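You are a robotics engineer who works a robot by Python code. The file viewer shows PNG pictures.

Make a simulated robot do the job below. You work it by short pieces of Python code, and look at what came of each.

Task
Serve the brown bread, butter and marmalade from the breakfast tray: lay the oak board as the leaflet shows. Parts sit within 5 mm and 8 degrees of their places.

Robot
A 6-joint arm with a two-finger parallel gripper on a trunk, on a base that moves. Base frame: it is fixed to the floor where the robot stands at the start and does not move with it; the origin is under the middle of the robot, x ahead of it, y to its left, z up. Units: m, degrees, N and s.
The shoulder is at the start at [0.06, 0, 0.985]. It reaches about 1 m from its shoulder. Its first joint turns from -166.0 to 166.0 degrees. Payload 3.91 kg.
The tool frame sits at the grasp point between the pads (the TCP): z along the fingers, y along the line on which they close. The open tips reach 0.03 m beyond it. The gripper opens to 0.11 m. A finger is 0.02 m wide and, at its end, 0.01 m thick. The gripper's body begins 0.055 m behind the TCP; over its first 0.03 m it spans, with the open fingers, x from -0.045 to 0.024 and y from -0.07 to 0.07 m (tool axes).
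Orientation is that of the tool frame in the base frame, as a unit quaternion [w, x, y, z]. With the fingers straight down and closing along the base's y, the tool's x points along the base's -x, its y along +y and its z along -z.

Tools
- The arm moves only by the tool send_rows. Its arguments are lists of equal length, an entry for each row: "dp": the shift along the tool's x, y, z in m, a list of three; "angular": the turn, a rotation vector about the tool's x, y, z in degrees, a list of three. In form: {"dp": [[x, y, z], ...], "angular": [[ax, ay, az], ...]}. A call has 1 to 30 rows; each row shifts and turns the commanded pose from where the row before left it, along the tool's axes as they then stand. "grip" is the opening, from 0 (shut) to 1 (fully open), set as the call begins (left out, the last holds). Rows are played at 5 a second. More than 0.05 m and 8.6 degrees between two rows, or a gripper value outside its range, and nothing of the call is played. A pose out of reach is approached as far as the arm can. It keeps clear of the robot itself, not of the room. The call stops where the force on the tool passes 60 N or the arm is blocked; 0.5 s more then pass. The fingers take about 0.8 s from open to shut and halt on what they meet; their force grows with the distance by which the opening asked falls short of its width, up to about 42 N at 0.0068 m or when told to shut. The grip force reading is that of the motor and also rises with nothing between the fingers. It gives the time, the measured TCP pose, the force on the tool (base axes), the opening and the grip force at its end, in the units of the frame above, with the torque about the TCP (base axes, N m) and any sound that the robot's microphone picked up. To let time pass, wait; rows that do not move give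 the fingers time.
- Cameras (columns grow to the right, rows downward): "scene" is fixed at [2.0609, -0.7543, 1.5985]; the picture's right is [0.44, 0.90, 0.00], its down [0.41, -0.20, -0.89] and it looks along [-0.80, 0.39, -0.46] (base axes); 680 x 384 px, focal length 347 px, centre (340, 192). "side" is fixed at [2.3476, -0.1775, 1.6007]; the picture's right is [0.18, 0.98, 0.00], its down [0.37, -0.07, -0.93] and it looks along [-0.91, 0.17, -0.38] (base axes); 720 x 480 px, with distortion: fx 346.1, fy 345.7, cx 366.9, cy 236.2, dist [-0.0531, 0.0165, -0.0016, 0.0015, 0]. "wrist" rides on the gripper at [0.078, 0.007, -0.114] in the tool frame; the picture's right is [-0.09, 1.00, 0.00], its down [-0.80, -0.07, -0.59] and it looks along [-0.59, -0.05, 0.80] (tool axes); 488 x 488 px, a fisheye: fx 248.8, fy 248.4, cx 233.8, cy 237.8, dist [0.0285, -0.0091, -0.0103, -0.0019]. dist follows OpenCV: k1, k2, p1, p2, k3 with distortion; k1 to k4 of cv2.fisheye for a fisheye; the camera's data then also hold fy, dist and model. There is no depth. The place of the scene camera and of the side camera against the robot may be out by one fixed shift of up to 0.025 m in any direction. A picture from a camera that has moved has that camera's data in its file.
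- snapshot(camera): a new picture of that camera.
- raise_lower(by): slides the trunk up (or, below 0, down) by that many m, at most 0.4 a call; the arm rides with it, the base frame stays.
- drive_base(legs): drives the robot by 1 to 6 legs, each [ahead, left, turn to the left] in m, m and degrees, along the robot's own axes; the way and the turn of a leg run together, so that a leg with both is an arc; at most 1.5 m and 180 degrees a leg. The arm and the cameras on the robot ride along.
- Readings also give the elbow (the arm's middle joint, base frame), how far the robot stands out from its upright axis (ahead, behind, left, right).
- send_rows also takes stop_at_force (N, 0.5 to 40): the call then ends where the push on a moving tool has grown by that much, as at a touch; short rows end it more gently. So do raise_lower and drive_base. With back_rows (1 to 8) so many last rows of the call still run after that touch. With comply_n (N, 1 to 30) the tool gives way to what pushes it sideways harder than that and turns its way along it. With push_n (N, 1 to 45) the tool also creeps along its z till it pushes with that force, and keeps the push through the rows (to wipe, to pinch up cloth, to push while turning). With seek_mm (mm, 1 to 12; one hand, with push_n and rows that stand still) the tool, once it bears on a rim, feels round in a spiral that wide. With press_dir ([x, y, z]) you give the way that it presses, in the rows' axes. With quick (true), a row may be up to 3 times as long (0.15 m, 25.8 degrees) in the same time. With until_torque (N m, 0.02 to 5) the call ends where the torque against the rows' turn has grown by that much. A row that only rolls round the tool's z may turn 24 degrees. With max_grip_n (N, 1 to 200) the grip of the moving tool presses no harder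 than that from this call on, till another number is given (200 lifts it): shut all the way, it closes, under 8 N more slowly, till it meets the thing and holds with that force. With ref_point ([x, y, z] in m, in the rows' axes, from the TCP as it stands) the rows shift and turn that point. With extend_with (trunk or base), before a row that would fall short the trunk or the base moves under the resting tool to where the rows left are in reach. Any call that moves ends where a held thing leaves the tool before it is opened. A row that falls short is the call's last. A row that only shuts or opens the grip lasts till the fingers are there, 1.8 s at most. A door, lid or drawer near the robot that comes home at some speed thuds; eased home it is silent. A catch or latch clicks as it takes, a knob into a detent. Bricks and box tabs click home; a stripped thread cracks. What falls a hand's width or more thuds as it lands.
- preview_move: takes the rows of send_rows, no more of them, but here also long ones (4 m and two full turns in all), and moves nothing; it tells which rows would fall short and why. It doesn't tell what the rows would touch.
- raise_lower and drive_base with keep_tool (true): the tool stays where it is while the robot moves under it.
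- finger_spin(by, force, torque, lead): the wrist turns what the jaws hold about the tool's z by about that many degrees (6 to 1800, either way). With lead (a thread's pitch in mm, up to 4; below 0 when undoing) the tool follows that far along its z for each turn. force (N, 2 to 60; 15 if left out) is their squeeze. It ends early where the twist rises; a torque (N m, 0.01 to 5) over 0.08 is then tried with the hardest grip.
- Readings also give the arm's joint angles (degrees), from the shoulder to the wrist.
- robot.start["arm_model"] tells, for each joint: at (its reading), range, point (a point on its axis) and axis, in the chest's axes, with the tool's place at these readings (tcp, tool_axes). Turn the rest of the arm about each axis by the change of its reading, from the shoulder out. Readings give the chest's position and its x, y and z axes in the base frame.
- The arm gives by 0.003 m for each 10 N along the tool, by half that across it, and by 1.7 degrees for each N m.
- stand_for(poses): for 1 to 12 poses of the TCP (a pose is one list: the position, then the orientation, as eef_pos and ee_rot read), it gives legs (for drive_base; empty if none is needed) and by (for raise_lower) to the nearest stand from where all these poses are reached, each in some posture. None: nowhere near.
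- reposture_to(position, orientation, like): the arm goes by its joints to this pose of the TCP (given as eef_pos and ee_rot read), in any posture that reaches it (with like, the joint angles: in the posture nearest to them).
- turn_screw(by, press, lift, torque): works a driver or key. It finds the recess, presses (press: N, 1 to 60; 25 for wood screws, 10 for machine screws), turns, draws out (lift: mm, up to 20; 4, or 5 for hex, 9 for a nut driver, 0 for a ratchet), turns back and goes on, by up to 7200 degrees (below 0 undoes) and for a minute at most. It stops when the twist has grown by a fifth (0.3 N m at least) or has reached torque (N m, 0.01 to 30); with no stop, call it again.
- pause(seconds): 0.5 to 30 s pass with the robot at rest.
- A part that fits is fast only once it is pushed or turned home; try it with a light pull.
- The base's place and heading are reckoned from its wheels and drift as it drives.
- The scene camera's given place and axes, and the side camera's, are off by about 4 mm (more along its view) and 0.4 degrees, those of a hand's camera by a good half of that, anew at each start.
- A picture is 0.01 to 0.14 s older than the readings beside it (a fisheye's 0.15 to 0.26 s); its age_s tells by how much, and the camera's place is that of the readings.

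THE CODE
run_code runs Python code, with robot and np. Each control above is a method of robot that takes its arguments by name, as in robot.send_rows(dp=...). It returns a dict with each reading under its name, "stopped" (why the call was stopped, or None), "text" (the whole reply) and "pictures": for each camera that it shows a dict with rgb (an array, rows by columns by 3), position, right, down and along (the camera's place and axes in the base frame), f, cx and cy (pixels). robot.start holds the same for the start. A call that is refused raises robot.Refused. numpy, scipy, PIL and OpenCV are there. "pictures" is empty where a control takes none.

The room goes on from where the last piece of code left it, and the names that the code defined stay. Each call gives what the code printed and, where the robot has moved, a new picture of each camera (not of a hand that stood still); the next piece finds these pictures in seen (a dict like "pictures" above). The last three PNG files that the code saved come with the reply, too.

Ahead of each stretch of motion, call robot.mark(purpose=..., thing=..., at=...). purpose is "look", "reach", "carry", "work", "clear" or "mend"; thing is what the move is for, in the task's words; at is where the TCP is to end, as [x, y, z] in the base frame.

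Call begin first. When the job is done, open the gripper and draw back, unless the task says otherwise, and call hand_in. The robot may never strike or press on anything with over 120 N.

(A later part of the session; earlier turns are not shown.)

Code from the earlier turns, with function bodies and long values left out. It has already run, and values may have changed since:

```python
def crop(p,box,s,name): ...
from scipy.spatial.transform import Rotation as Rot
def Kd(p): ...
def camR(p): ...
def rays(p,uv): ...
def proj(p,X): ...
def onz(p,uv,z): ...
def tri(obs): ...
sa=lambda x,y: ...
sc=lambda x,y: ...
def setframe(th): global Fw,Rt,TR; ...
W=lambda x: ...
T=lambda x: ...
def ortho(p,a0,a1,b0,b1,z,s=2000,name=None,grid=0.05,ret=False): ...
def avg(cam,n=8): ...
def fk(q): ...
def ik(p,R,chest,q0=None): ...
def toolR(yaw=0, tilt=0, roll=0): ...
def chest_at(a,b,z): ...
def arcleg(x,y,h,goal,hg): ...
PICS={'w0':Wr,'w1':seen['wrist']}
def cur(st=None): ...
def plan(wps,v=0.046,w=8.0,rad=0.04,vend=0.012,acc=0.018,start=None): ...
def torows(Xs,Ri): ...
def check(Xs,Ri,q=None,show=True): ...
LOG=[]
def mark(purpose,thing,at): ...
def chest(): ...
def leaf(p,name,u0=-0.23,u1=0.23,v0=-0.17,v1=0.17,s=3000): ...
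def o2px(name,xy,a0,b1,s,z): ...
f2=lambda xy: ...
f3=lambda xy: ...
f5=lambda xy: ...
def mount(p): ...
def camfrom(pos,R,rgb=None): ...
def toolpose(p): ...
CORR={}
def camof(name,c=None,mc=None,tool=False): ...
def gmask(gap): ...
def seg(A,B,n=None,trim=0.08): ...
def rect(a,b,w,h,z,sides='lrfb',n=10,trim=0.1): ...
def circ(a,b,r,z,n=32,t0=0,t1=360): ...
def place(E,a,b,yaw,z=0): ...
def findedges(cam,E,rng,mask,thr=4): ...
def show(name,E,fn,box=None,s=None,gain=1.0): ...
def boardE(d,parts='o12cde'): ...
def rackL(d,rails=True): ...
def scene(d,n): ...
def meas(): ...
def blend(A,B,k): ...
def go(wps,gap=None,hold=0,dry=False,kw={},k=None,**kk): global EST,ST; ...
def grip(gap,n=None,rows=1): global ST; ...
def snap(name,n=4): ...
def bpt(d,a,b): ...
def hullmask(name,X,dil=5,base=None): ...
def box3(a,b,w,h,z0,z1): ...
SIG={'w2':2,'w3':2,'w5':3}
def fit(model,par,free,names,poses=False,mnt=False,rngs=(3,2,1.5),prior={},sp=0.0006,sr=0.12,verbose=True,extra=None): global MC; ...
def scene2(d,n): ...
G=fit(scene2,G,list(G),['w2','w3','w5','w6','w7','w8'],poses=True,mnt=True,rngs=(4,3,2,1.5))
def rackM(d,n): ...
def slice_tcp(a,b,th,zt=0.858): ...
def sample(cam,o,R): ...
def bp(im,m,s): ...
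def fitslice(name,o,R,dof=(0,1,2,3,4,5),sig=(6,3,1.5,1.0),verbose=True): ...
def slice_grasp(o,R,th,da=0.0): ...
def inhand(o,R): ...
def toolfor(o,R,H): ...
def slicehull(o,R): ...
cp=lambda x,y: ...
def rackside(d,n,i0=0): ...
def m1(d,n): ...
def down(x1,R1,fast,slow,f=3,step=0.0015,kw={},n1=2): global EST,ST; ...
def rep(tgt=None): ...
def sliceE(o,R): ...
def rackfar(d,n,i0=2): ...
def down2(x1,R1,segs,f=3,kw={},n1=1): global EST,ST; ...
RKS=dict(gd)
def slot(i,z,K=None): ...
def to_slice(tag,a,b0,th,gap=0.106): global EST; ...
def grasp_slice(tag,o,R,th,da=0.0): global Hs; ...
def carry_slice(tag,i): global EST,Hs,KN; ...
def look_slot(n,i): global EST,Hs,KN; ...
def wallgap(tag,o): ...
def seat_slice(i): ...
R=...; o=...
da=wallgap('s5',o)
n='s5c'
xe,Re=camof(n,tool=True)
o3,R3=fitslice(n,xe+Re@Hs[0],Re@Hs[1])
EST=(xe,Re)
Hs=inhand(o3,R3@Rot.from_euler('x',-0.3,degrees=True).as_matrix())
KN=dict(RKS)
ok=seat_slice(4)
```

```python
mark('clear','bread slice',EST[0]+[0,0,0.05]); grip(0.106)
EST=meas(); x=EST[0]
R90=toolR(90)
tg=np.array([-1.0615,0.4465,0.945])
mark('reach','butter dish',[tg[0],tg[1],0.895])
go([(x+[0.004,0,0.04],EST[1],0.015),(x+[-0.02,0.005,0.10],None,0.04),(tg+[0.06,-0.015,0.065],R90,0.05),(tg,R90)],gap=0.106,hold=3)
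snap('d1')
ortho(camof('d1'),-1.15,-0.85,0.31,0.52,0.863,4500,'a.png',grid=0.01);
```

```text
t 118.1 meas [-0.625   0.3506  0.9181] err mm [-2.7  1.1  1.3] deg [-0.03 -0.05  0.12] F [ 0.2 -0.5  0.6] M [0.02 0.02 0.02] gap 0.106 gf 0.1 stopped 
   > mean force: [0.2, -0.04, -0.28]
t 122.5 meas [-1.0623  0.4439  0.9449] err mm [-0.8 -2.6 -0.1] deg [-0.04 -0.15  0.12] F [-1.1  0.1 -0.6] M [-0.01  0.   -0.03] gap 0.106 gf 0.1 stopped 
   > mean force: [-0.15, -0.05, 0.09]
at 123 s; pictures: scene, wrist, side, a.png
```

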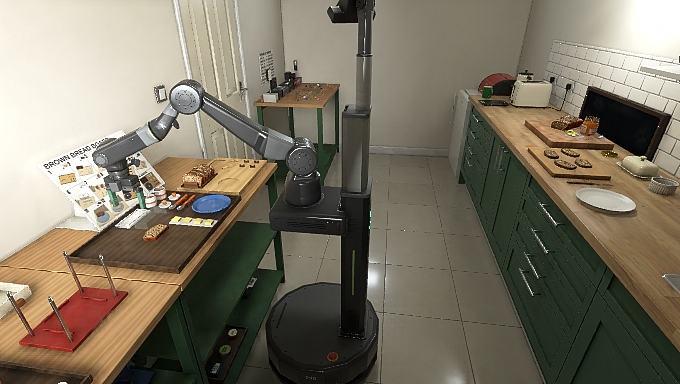

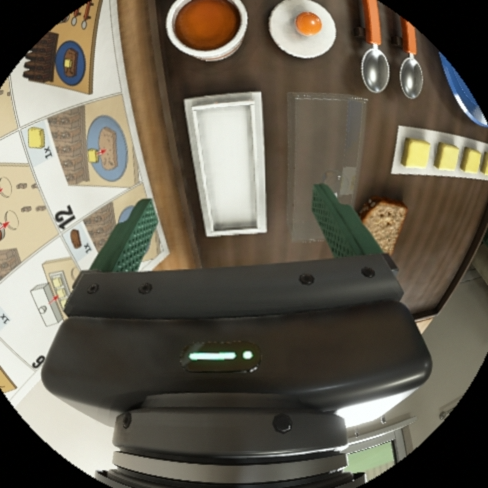

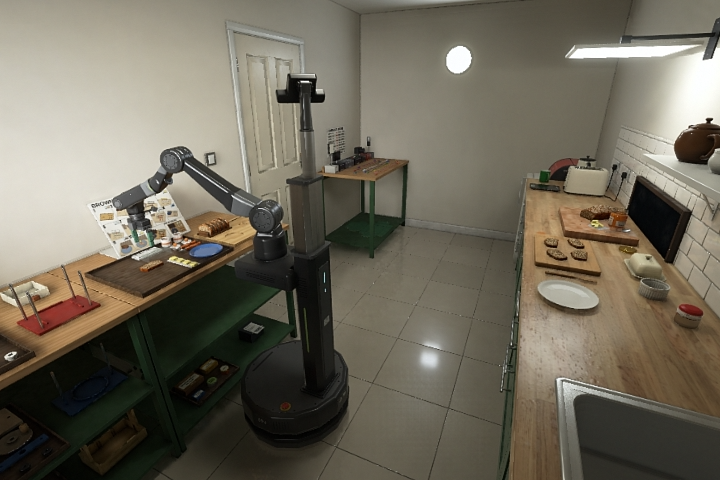

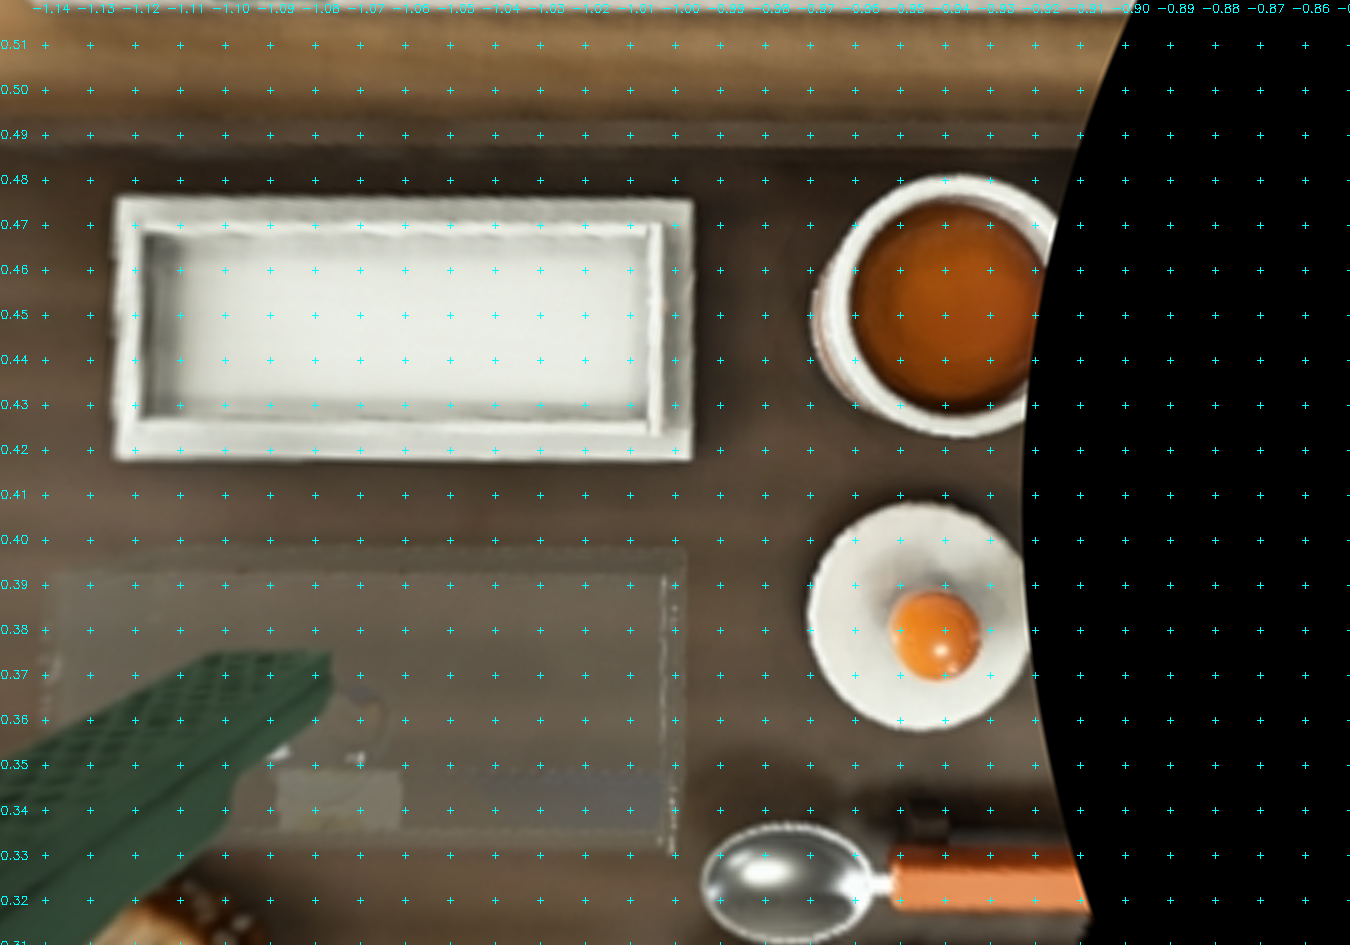

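```python
import time
names=['w2','w3','w5','w6','w8','w9','s1a','s2a','s4a','s5a','s1c','s2c','s4c','s5c','d1']
estd1=PICS['d1']['tp']
for n in names:
    xe,Re=camof(n,tool=True); m=toolpose(PICS[n]); PICS[n]['tp']=m
    CORR[n]=np.r_[xe-m[0],Rot.from_matrix(Re@m[1].T).as_rotvec()]
    SIG[n]={'w2':2,'w3':2,'w5':3}.get(n,1.2)
PICS['w9']['mask']=hullmask('w9',box3(-0.7097,.3502,.166,.108,.862,.876)+box3(-0.7097,.3502,.164,.068,.876,.893),3)
G.update(Iw=0.1155,Ih=0.046,Iz=0.869,It=0.003)
def dishE(d,sides='lrfb',inner='lrfb',rim=''):
    E=[rect(0,0,d['Hw'],d['Hh'],d['Hz'],sides)]
    if inner: E.append(rect(0,0,d['Iw']-2*d['It'],d['Ih']-2*d['It'],d['Iz'],inner))
    if rim: E.append(rect(0,0,d['Iw'],d['Ih'],d['Iz'],rim))
    return place(np.vstack(E),d['Ha'],d['Hb'],d['Hy'])
def scene3(d,n):
    strip=place(rect(0,0,d['Sw'],d['Sh'],0,n=14),d['Sa'],d['Sb'],d['Ty'],d['Sz'])
    l1=circ(d['L1a'],d['L1b'],d['Lr'],d['Lz'],24); l2=circ(d['L2a'],d['L2b'],d['Lr'],d['Lz'],24); pl=circ(d['Pa'],d['Pb'],d['Pr'],d['Pz'],60)
    if n in('w2','w3'): return np.vstack([strip,boardE(d),pl,l1,l2,dishE(d,'lfb','')])
    if n=='w5': return np.vstack([strip,l1,dishE(d,'lf','b')])
    if n=='w6': return dishE(d,'lf','lb','lf')
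    if n in('w8','w9'): return np.vstack([boardE(d,'o2cde'),l1,l2])
    if n in('s1a','s2a'): return np.vstack([strip,pl])
    if n in('s4a','s5a'): return strip
    if n=='d1': return np.vstack([strip,l1,dishE(d,'lrfb','lrfb','rb')])
    return boardE(d,'ocd2')
free=[k for k in G if k[0] in 'BrcSHPLI' or k=='Ty']
t0=time.time(); G3=fit(scene3,G,free,names,poses=True,mnt=True,rngs=(3,2,1.5)); print(time.time()-t0)
show('d1',scene3(G3,'d1'),'a.png',box=(150,0,488,260)); show('w6',scene3(G3,'w6'),'b.png')
```

```text
Ba=-0.6094(0.5) Bb=0.2642(0.4) By=0.0010(1.4) Bz=0.8697(0.4) Bw=0.3883(0.9) Bh=0.2981(0.6) r1a=-0.0997(0.4) r1b=0.0858(0.3) r1w=0.1650(0.6) r1h=0.1062(0.5) r2a=0.0989(0.4) r2b=0.1043(0.3) r2w=0.1282(0.6) r2h=0.0602(0.3) c1a=-0.0995(0.3) c1b=-0.0593(0.2) c1r=0.0491(0.1) c2a=0.0576(0.3) c2b=0.0220(0.2) c2r=0.0248(0.1) c3a=0.1413(0.5) Ty=-0.0037(2.5) Sa=-1.0474(0.4) Sb=0.2001(0.4) Sw=0.0486(0.2) Sh=0.1847(0.3) Sz=0.8588(0.6) Ha=-1.0615(0.4) Hb=0.4462(0.4) Hy=-0.0035(2.7) Hz=0.8654(0.7) Hw=0.1278(0.5) Hh=0.0580(0.3) Pa=-0.9262(0.4) Pb=0.1831(0.4) Pz=0.8757(0.6) Pr=0.0769(0.1) L1a=-0.9473(0.4) L1b=0.3831(0.4) L2a=-0.8770(0.4) L2b=0.3826(0.4) Lz=0.8667(0.6) Lr=0.0250(0.1) Iw=0.1153(0.5) Ih=0.0457(0.3) Iz=0.8700(0.7) It=0.0027(0.2)
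[('w2', 398, 0.15), ('w3', 418, 0.13), ('w5', 64, 0.16), ('w6', 60, 0.12), ('w8', 150, 0.1), ('w9', 135, 0.12), ('s1a', 46, 0.12), ('s2a', 73, 0.12), ('s4a', 56, 0.21), ('s5a', 56, 0.3), ('s1c', 62, 0.12), ('s2c', 62, 0.11), ('s4c', 79, 0.1), ('s5c', 99, 0.2), ('d1', 159, 0.13)]
   w2 [-0.6  1.   1.1] [-0.05  0.09 -0.09]
   w3 [-0.9  0.7 -0.2] [-0.12  0.14 -0.02]
   w5 [-0.8  0.4 -0.6] [-0.1   0.03  0.05]
   w6 [ 0.2 -0.2  0.3] [ 0.01 -0.04 -0.02]
   w8 [0.1 0.8 0.7] [-0.    0.04 -0.06]
   w9 [-1.1  0.1  0.5] [-0.01 -0.07 -0.12]
   s1a [-0.2  0.6 -0. ] [0.03 0.03 0.1 ]
   s2a [-1.1 -0.1 -0.2] [0.03 0.15 0.01]
   s4a [ 1.  -0.3 -0.2] [0.04 0.02 0.01]
   s5a [ 1.2 -0.9 -0.2] [ 0.07 -0.    0.01]
   s1c [ 0.8 -0.4 -0.8] [-0.1  -0.07 -0.02]
   s2c [ 1.  -0.1 -0.4] [-0.   -0.02  0.04]
   s4c [-0.2  0.3  0.5] [ 0.08 -0.18  0.03]
   s5c [ 0.4 -1.  -0.4] [-0.02  0.09 -0.06]
   d1 [-1.5  0.5  0.2] [ 0.05  0.1  -0.05]
mount [-0.1  1.1 -0.5] [ 0.03 -0.1   0.2 ]
150.24816417694092
at 123 s; pictures: a.png, b.png
```

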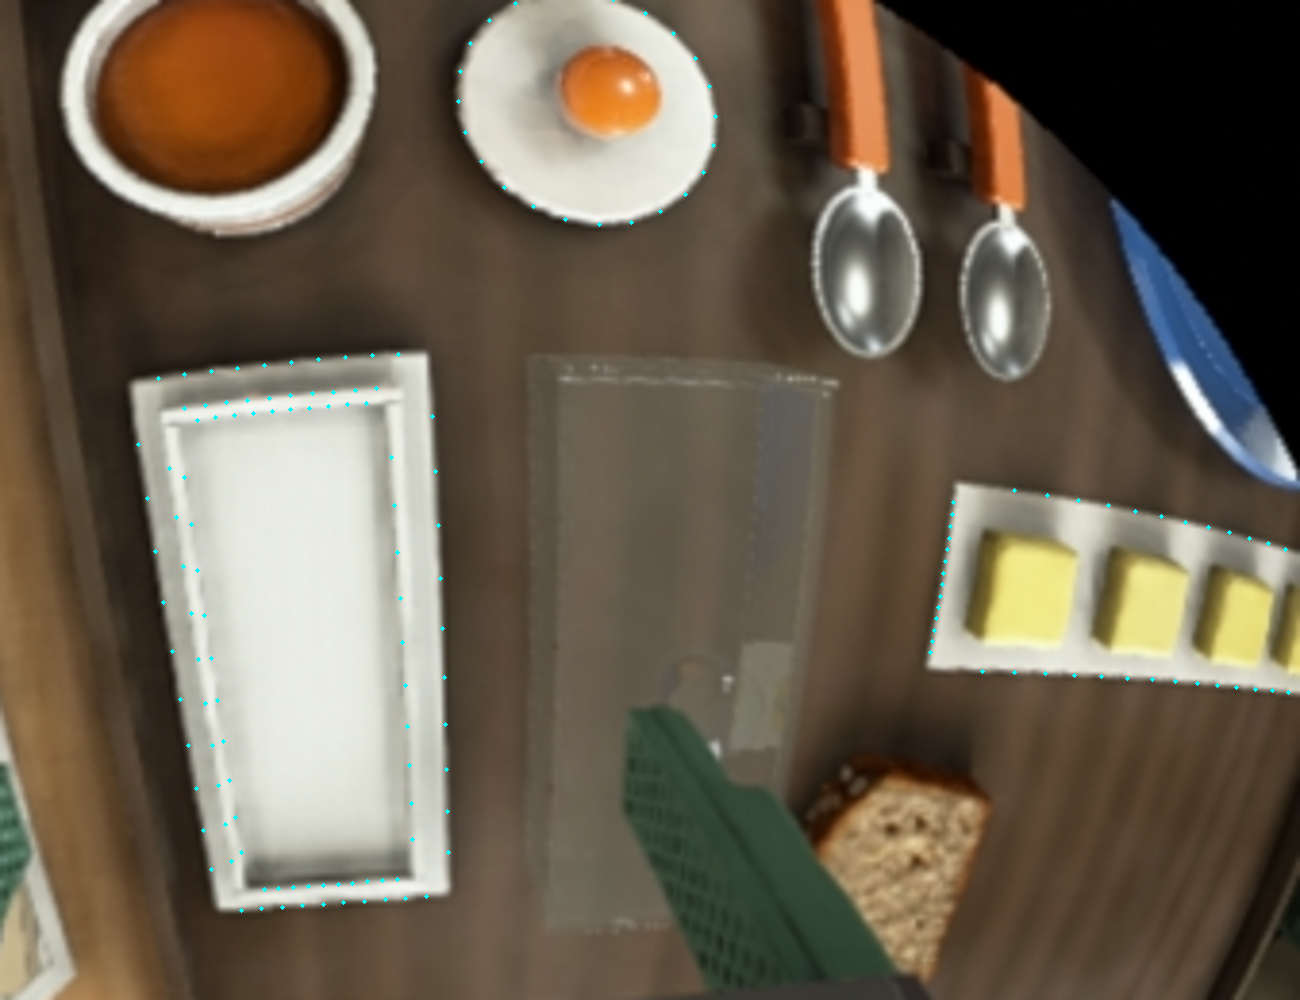

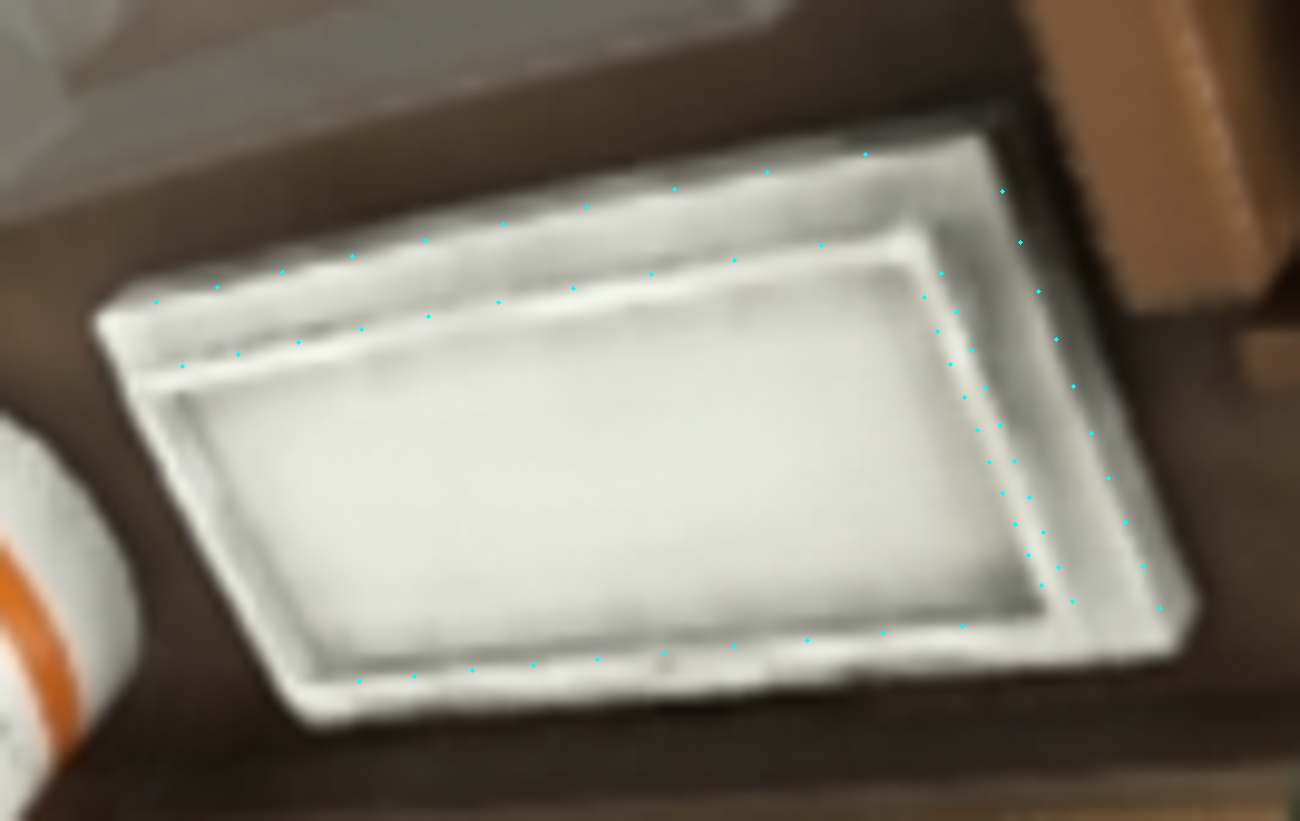

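```python
G=G3; EST=camof('d1',tool=True)
Rd=toolR(90+np.degrees(G['Hy']))
ztip=G['Hz']+0.03
down2([G['Ha'],G['Hb'],EST[0][2]-0.009],Rd,[(EST[0][2]-0.009-ztip-0.005,0.005),(0.008,0.0015)],f=2.5,n1=3,kw=dict(grip=0.052/0.11))
snap('d2')
D=fit(lambda d,n:dishE(d,'lrfb','lrfb','r'),G,['Ha','Hb','Hy'],['d2'],rngs=(3,2))
show('d2',dishE(D,'lrfb','lrfb','r'),'a.png',box=(110,70,350,280))
```

```text
t 124.8 meas [-1.0601  0.4462  0.9176] err mm [ 1.3 -0.  25.3] deg [-0.07 -0.04  0.24] F [ 0.6 -0.4 -0.2] M [ 0.01 -0.02 -0.05] gap 0.0735 gf 0.3 stopped stopped in row 9: the force on the tool changed by as much as was asked; th
EST [-1.0615  0.4462  0.9179]
Ha=-1.0623(0.1) Hb=0.4461(0.1) Hy=-0.0063(2.8)
[('d2', 90, 0.17)]
at 126 s; pictures: scene, wrist, side, a.png
```

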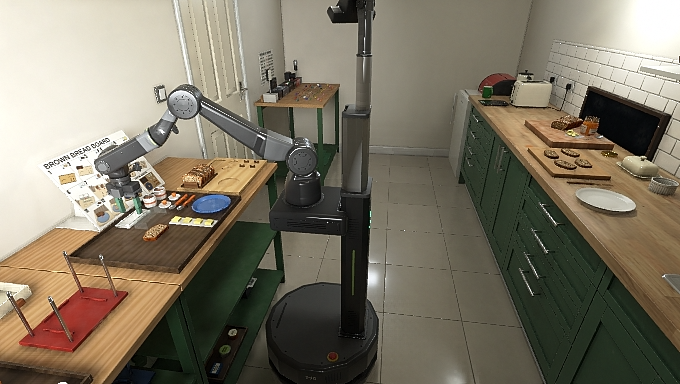

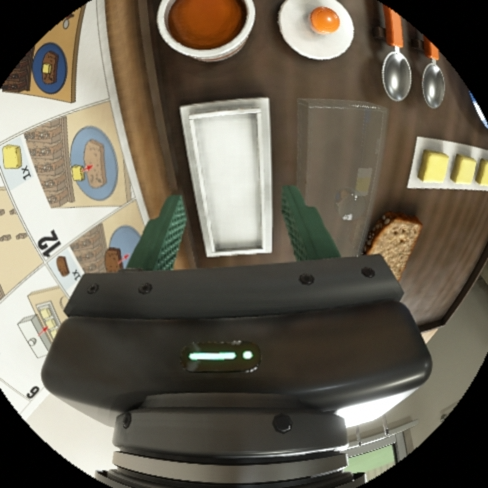

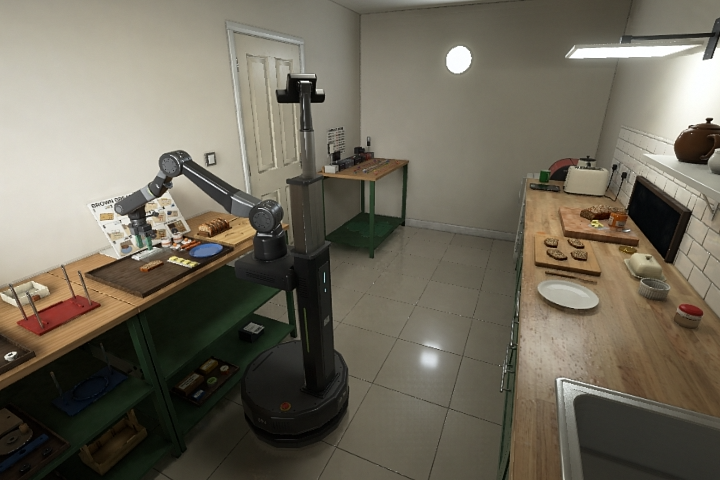

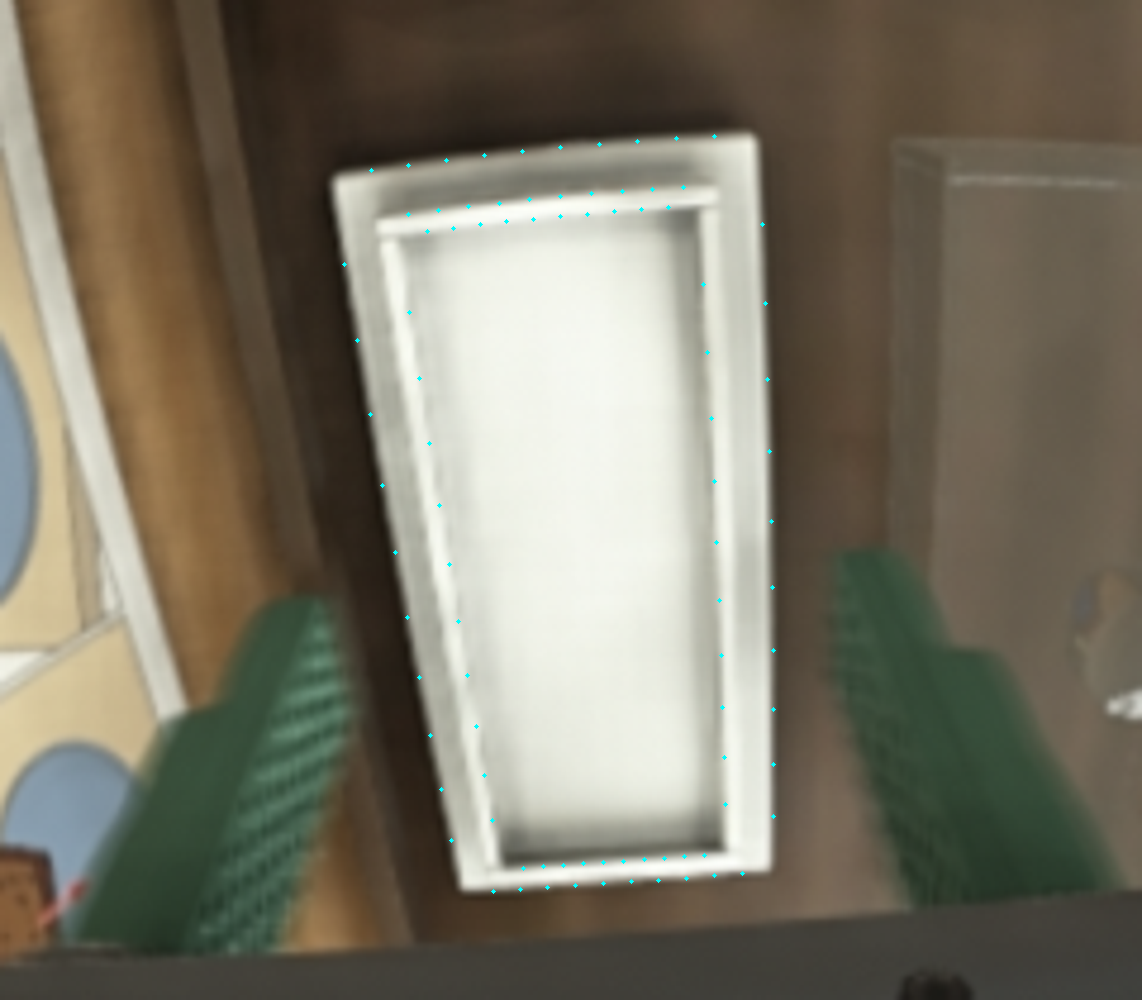

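```python
mark('mend','butter dish',[D['Ha'],D['Hb'],ztip])
ST=robot.send_rows(dp=[[0,0,-0.0005]],angular=[[0,0,0]],grip=0.052/0.11,max_grip_n=200); EST=(EST[0]+[0,0,0.0005],EST[1]); rep(EST)
assert ST['finger_gap']<0.056
Rd=toolR(90+np.degrees(D['Hy']))
down2([D['Ha'],D['Hb'],EST[0][2]-0.005],Rd,[(EST[0][2]-0.005-ztip-0.004,0.005),(0.007,0.0015)],f=2.5,n1=1)
snap('d3')
D3=fit(lambda d,n:dishE(d,'lrfb','lrfb','r'),D,['Ha','Hb','Hy'],['d3'],rngs=(3,2))
show('d3',dishE(D3,'lrfb','lrfb','r'),'a.png',box=(110,70,400,280))
```

```text
t 126.2 meas [-1.0603  0.4464  0.9188] err mm [1.1 0.1 0.3] deg [-0.31 -0.17  0.22] F [ 0.6 -0.3  0. ] M [0. 0. 0.] gap 0.0523 gf 0.0 stopped 
t 128.7 meas [-1.061   0.4463  0.8956] err mm [1.3 0.2 3.2] deg [-0.35 -0.11  0.41] F [-0.7  0.3 -0.1] M [0.01 0.03 0.05] gap 0.0523 gf 0.0 stopped stopped in row 10: the force on the tool changed by as much as was asked; t
EST [-1.0623  0.4461  0.8953]
Ha=-1.0626(0.1) Hb=0.4461(0.1) Hy=-0.0078(3.3)
[('d3', 60, 0.18)]
at 129 s; pictures: scene, wrist, side, a.png
```

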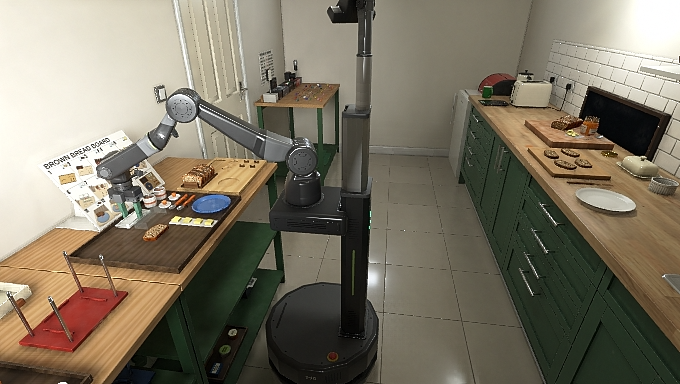

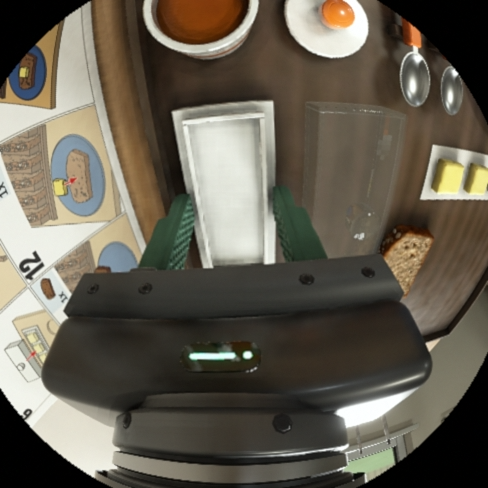

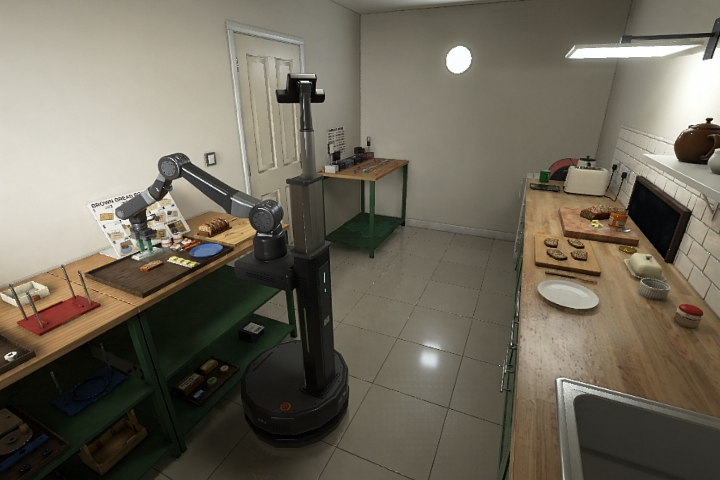

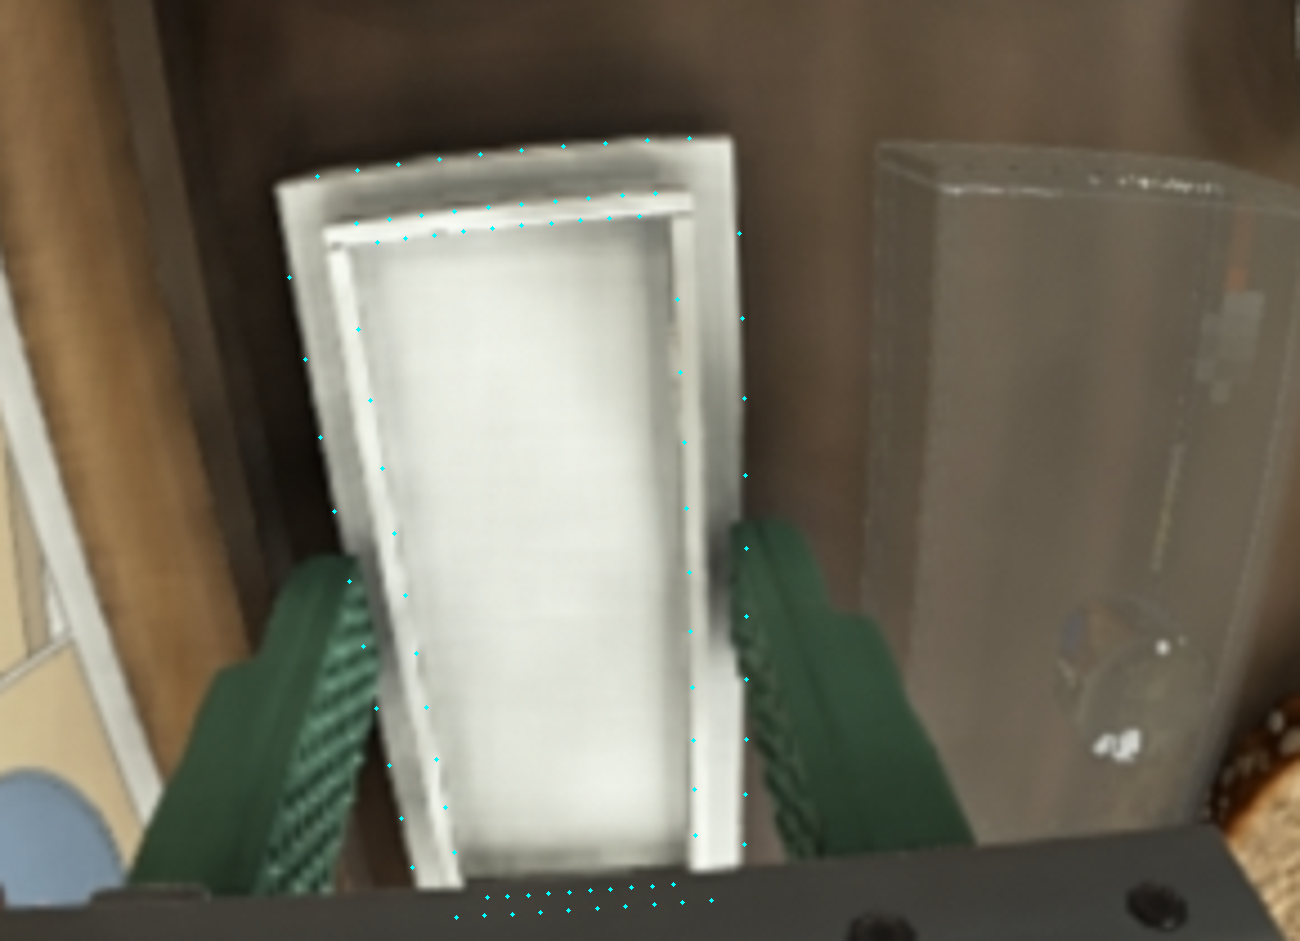

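```python
grip(0,n=18)
assert 0.042<ST['finger_gap']<0.049
rb=bpt(G,G['r2a'],G['r2b']); print(rb)
mark('carry','butter dish',[rb[0],rb[1],0.901])
x=EST[0]; z0=x[2]
go([([x[0],x[1],1.0],EST[1],0.035),([rb[0],rb[1],1.0],toolR(90),0.04),([rb[0],rb[1],0.918],toolR(90))],hold=3)
snap('d4')
D4=dict(D3); dz=EST[0][2]-z0; D4.update(Ha=EST[0][0],Hb=EST[0][1],Hy=0,Hz=D3['Hz']+dz,Iz=D3['Iz']+dz)
PICS['d4']['mask']=hullmask('d4',box3(D4['Ha'],D4['Hb'],.128,.058,D4['Hz']-.007,D4['Hz']),5)*hullmask('d4',box3(-.7105,.35,.166,.106,.87,.93),5)
SIG['d4']=3
fit(lambda d,n:boardE(G,'o2de'),G,[],['d4'],poses=True,rngs=(4,2,1.5),sr=0.04)
PICS['d4'].pop('mask')
D4=fit(lambda d,n:dishE(d,'rfb','rfb','r'),D4,['Ha','Hb','Hy'],['d4'],rngs=(4,3,2))
show('d4',np.vstack([dishE(D4,'lrfb','lrfb','r'),boardE(G)]),'a.png',box=(90,0,470,280))
```

```text
t 129.8 meas [-1.061   0.4458  0.8959] err mm [ 1.3 -0.3  0.6] deg [ 0.2  -0.15  0.41] F [-1.7  0.2  0.2] M [-0.02 -0.   -0.01] gap 0.046 gf 16.3 stopped 
   > mean force: [0.17, 0.11, 0.01]
[-0.5105  0.3686]
t 134.8 meas [-0.5099  0.3707  0.918 ] err mm [ 0.6  2.1 -0. ] deg [0.08 0.15 0.03] F [ 0.1 -0.3 -2.2] M [ 0.   -0.02  0.  ] gap 0.0455 gf 16.3 stopped 
   > mean force: [-0.12, -0.22, -1.54]

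[('d4', 78, 0.19)]
   d4 [ 0.3 -0.  -0.5] [ 0.05  0.03 -0.03]
Ha=-0.5097(0.1) Hb=0.3697(0.2) Hy=0.0001(3.9)
[('d4', 52, 0.39)]
at 135 s; pictures: scene, wrist, side, a.png
```

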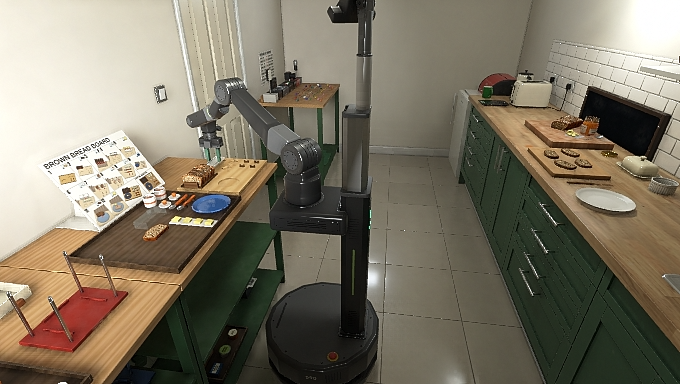

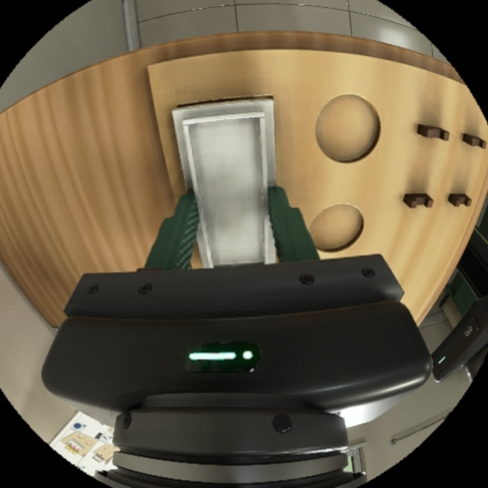

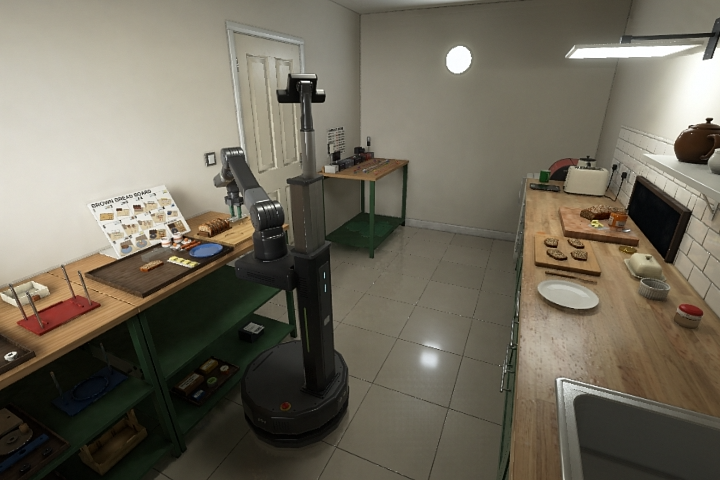

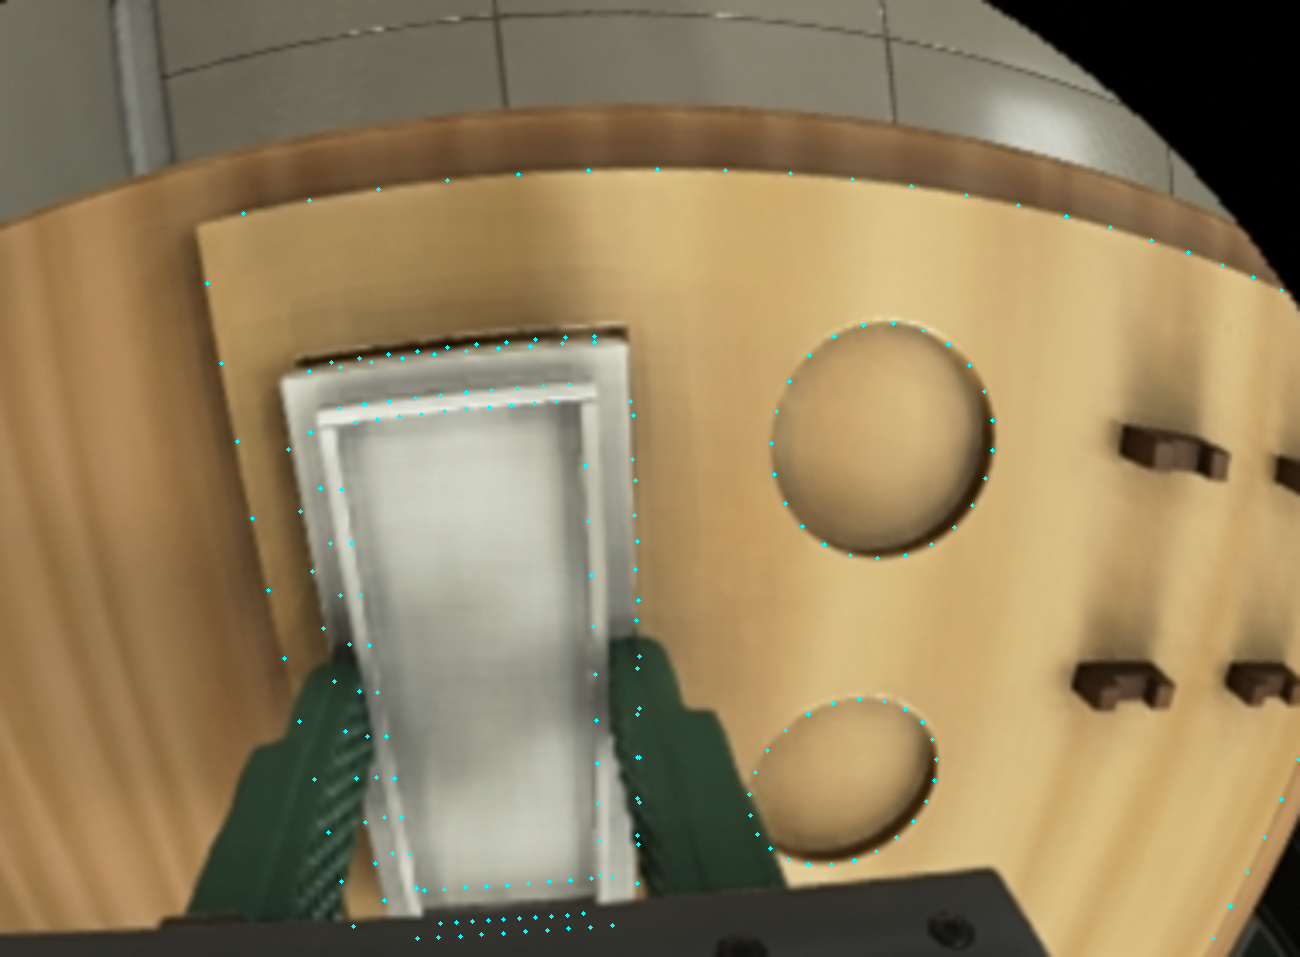

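```python
e=fit(lambda d,n:seg([d['a'],0.345,G['Bz']],[d['a'],0.392,G['Bz']],12),dict(a=-0.4447),['a'],['d4'],rngs=(1.2,1))
left=rb[0]-G['r2w']/2; ca=(left+e['a'])/2; print('recess',left,e['a'],ca)
def dish6(d,n):
    E=dishE({**d,'Ha':0,'Hb':0,'Hy':0,'Hz':0,'Iz':G['Iz']-G['Hz']},'rfb','rfb','r'); Rr=Rot.from_rotvec([d['rx'],d['ry'],d['Hy']]).as_matrix()
    return np.c_[E[:,:3]@Rr.T+[d['Ha'],d['Hb'],d['Hz']],E[:,3:]@Rr.T]
D6=fit(dish6,{**D4,'rx':0,'ry':0},['Ha','Hb','Hy','Hz','ry'],['d4'],rngs=(2,1.5),prior=dict(Hz=0.001,ry=0.02))
D7=fit(dish6,{**D3,'rx':0,'ry':0},['Ha','Hb','Hy','Hz','ry'],['d3'],rngs=(2,1.5),prior=dict(Hz=0.001,ry=0.02))
print(camof('d4',tool=True)[0],camof('d3',tool=True)[0])
```

```text
a=-0.4450(0.1)
[('d4', 12, 0.07)]
recess -0.5746385064378637 -0.4449978041799871 -0.5098181553089254
Ha=-0.5099(0.2) Hb=0.3697(0.1) Hy=0.0001(3.5) Hz=0.8869(0.6) ry=0.0004(15.0)
[('d4', 52, 0.22)]
Ha=-1.0627(0.2) Hb=0.4461(0.1) Hy=-0.0090(2.9) Hz=0.8644(0.5) ry=0.0001(12.2)
[('d3', 60, 0.15)]
[-0.5098  0.3698  0.9175] [-1.0623  0.4461  0.8953]
at 135 s; pictures: none, as the robot has not moved
```

```python
EST=camof('d4',tool=True)
x1=EST[0]+[ca-D6['Ha'],rb[1]-D6['Hb'],-0.005]
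down2(x1,EST[1],[(0.004,0.004),(0.014,0.002)],f=3.5,n1=2)
print('above pick height',EST[0][2]-z0)
```

```text
t 136.7 meas [-0.5087  0.3689  0.9064] err mm [ 1.1  0.2 11.9] deg [0.   0.02 0.05] F [ 0.4 -0.6 -1.7] M [-0.03  0.01 -0.01] gap 0.0455 gf 16.4 stopped stopped in row 7: the force on the tool changed by as much as was asked; th
EST [-0.5098  0.3686  0.9059]
above pick height 0.010599192597232743
at 137 s; pictures: scene, wrist, side
```

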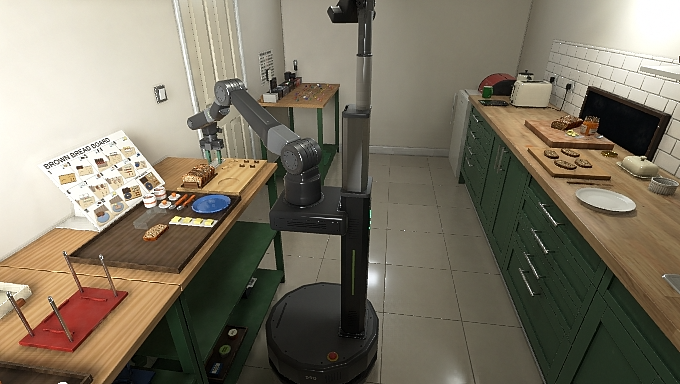

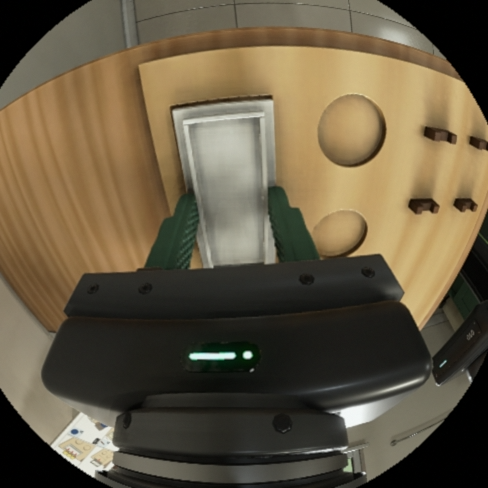

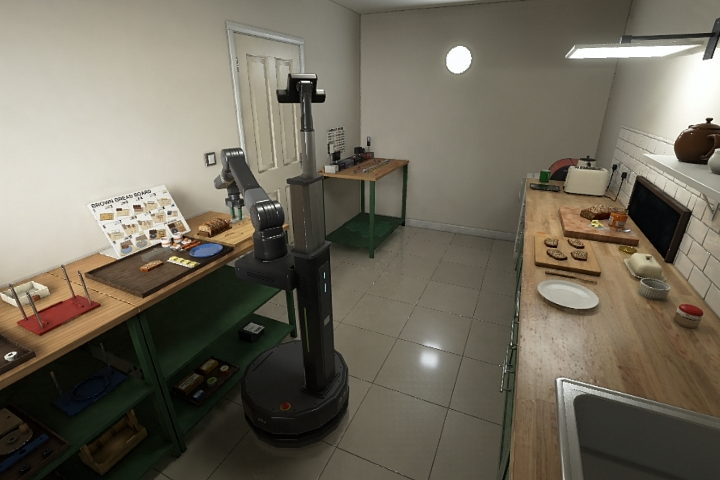

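```python
snap('d5'); SIG['d5']=3
D5=dict(D6); dz=EST[0][2]-0.9175; D5.update(Ha=EST[0][0],Hb=EST[0][1],Hz=D6['Hz']+dz)
PICS['d5']['mask']=hullmask('d5',box3(D5['Ha'],D5['Hb'],.13,.06,D5['Hz']-.007,D5['Hz']),5)*hullmask('d5',box3(-.7105,.35,.166,.106,.87,.93),5)
fit(lambda d,n:boardE(G,'ode'),G,[],['d5'],poses=True,rngs=(3,2,1.5),sr=0.04)
PICS['d5'].pop('mask')
D5=fit(dish6,D5,['Ha','Hb','Hy','Hz','ry'],['d5'],rngs=(2,1.5),prior=dict(Hz=0.001,ry=0.02))
ortho(camof('d5'),-0.59,-0.42,0.32,0.42,G['Bz'],8000,'a.png',grid=0.01)
ortho(camof('s5c'),-0.59,-0.48,0.32,0.42,G['Bz'],9000,'b.png',grid=0.01)
ortho(camof('w8'),-0.59,-0.42,0.32,0.42,G['Bz'],8000,'c.png',grid=0.01);
print(LOG[-1])
```

```text
[('d5', 71, 0.16)]
   d5 [-1.  -0.7  0.8] [-0.    0.01 -0.03]
Ha=-0.5109(0.2) Hb=0.3679(0.1) Hy=-0.0015(3.4) Hz=0.8754(0.6) ry=-0.0004(13.6)
[('d5', 55, 0.17)]
t: 136.7
eef_pos: [0.2139, -0.5901, 0.9065]
ee_rot: [0.001, 0.293, 0.956, 0.0]
ft_force: [0.0, 0.7, -1.7]
ft_torque: [0.02, -0.03, -0.01]
finger_gap: 0.0455
grip_force: 16.4
joint angles: [29.3, 70.2, 0.0, 42.2, 0.2, 67.5, -119.2]
elbow: [0.5251, -0.5047, 1.2977]
joints allow a turn about the tool's z of: [290.0, -50.0]
trunk travel left (down, up): [-0.52, 0.02]
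robot x, y, heading: [0.9047, -0.2824, -123.7]
stands out: [0.727, 0.28, 0.28, 0.505]
chest position: [0.9022, -0.2807, 1.1052]
chest axes: [[-0.5565, -0.8308, -0.0019], [0.8308, -0.5565, 0.0015], [-0.0023, -0.0007, 1.0]]
stopped in row 7: the force on the tool changed by as much as was asked; the commanded pose now lies on the row's line, as far along as the tool got
at 137 s; pictures: a.png, b.png, c.png
```

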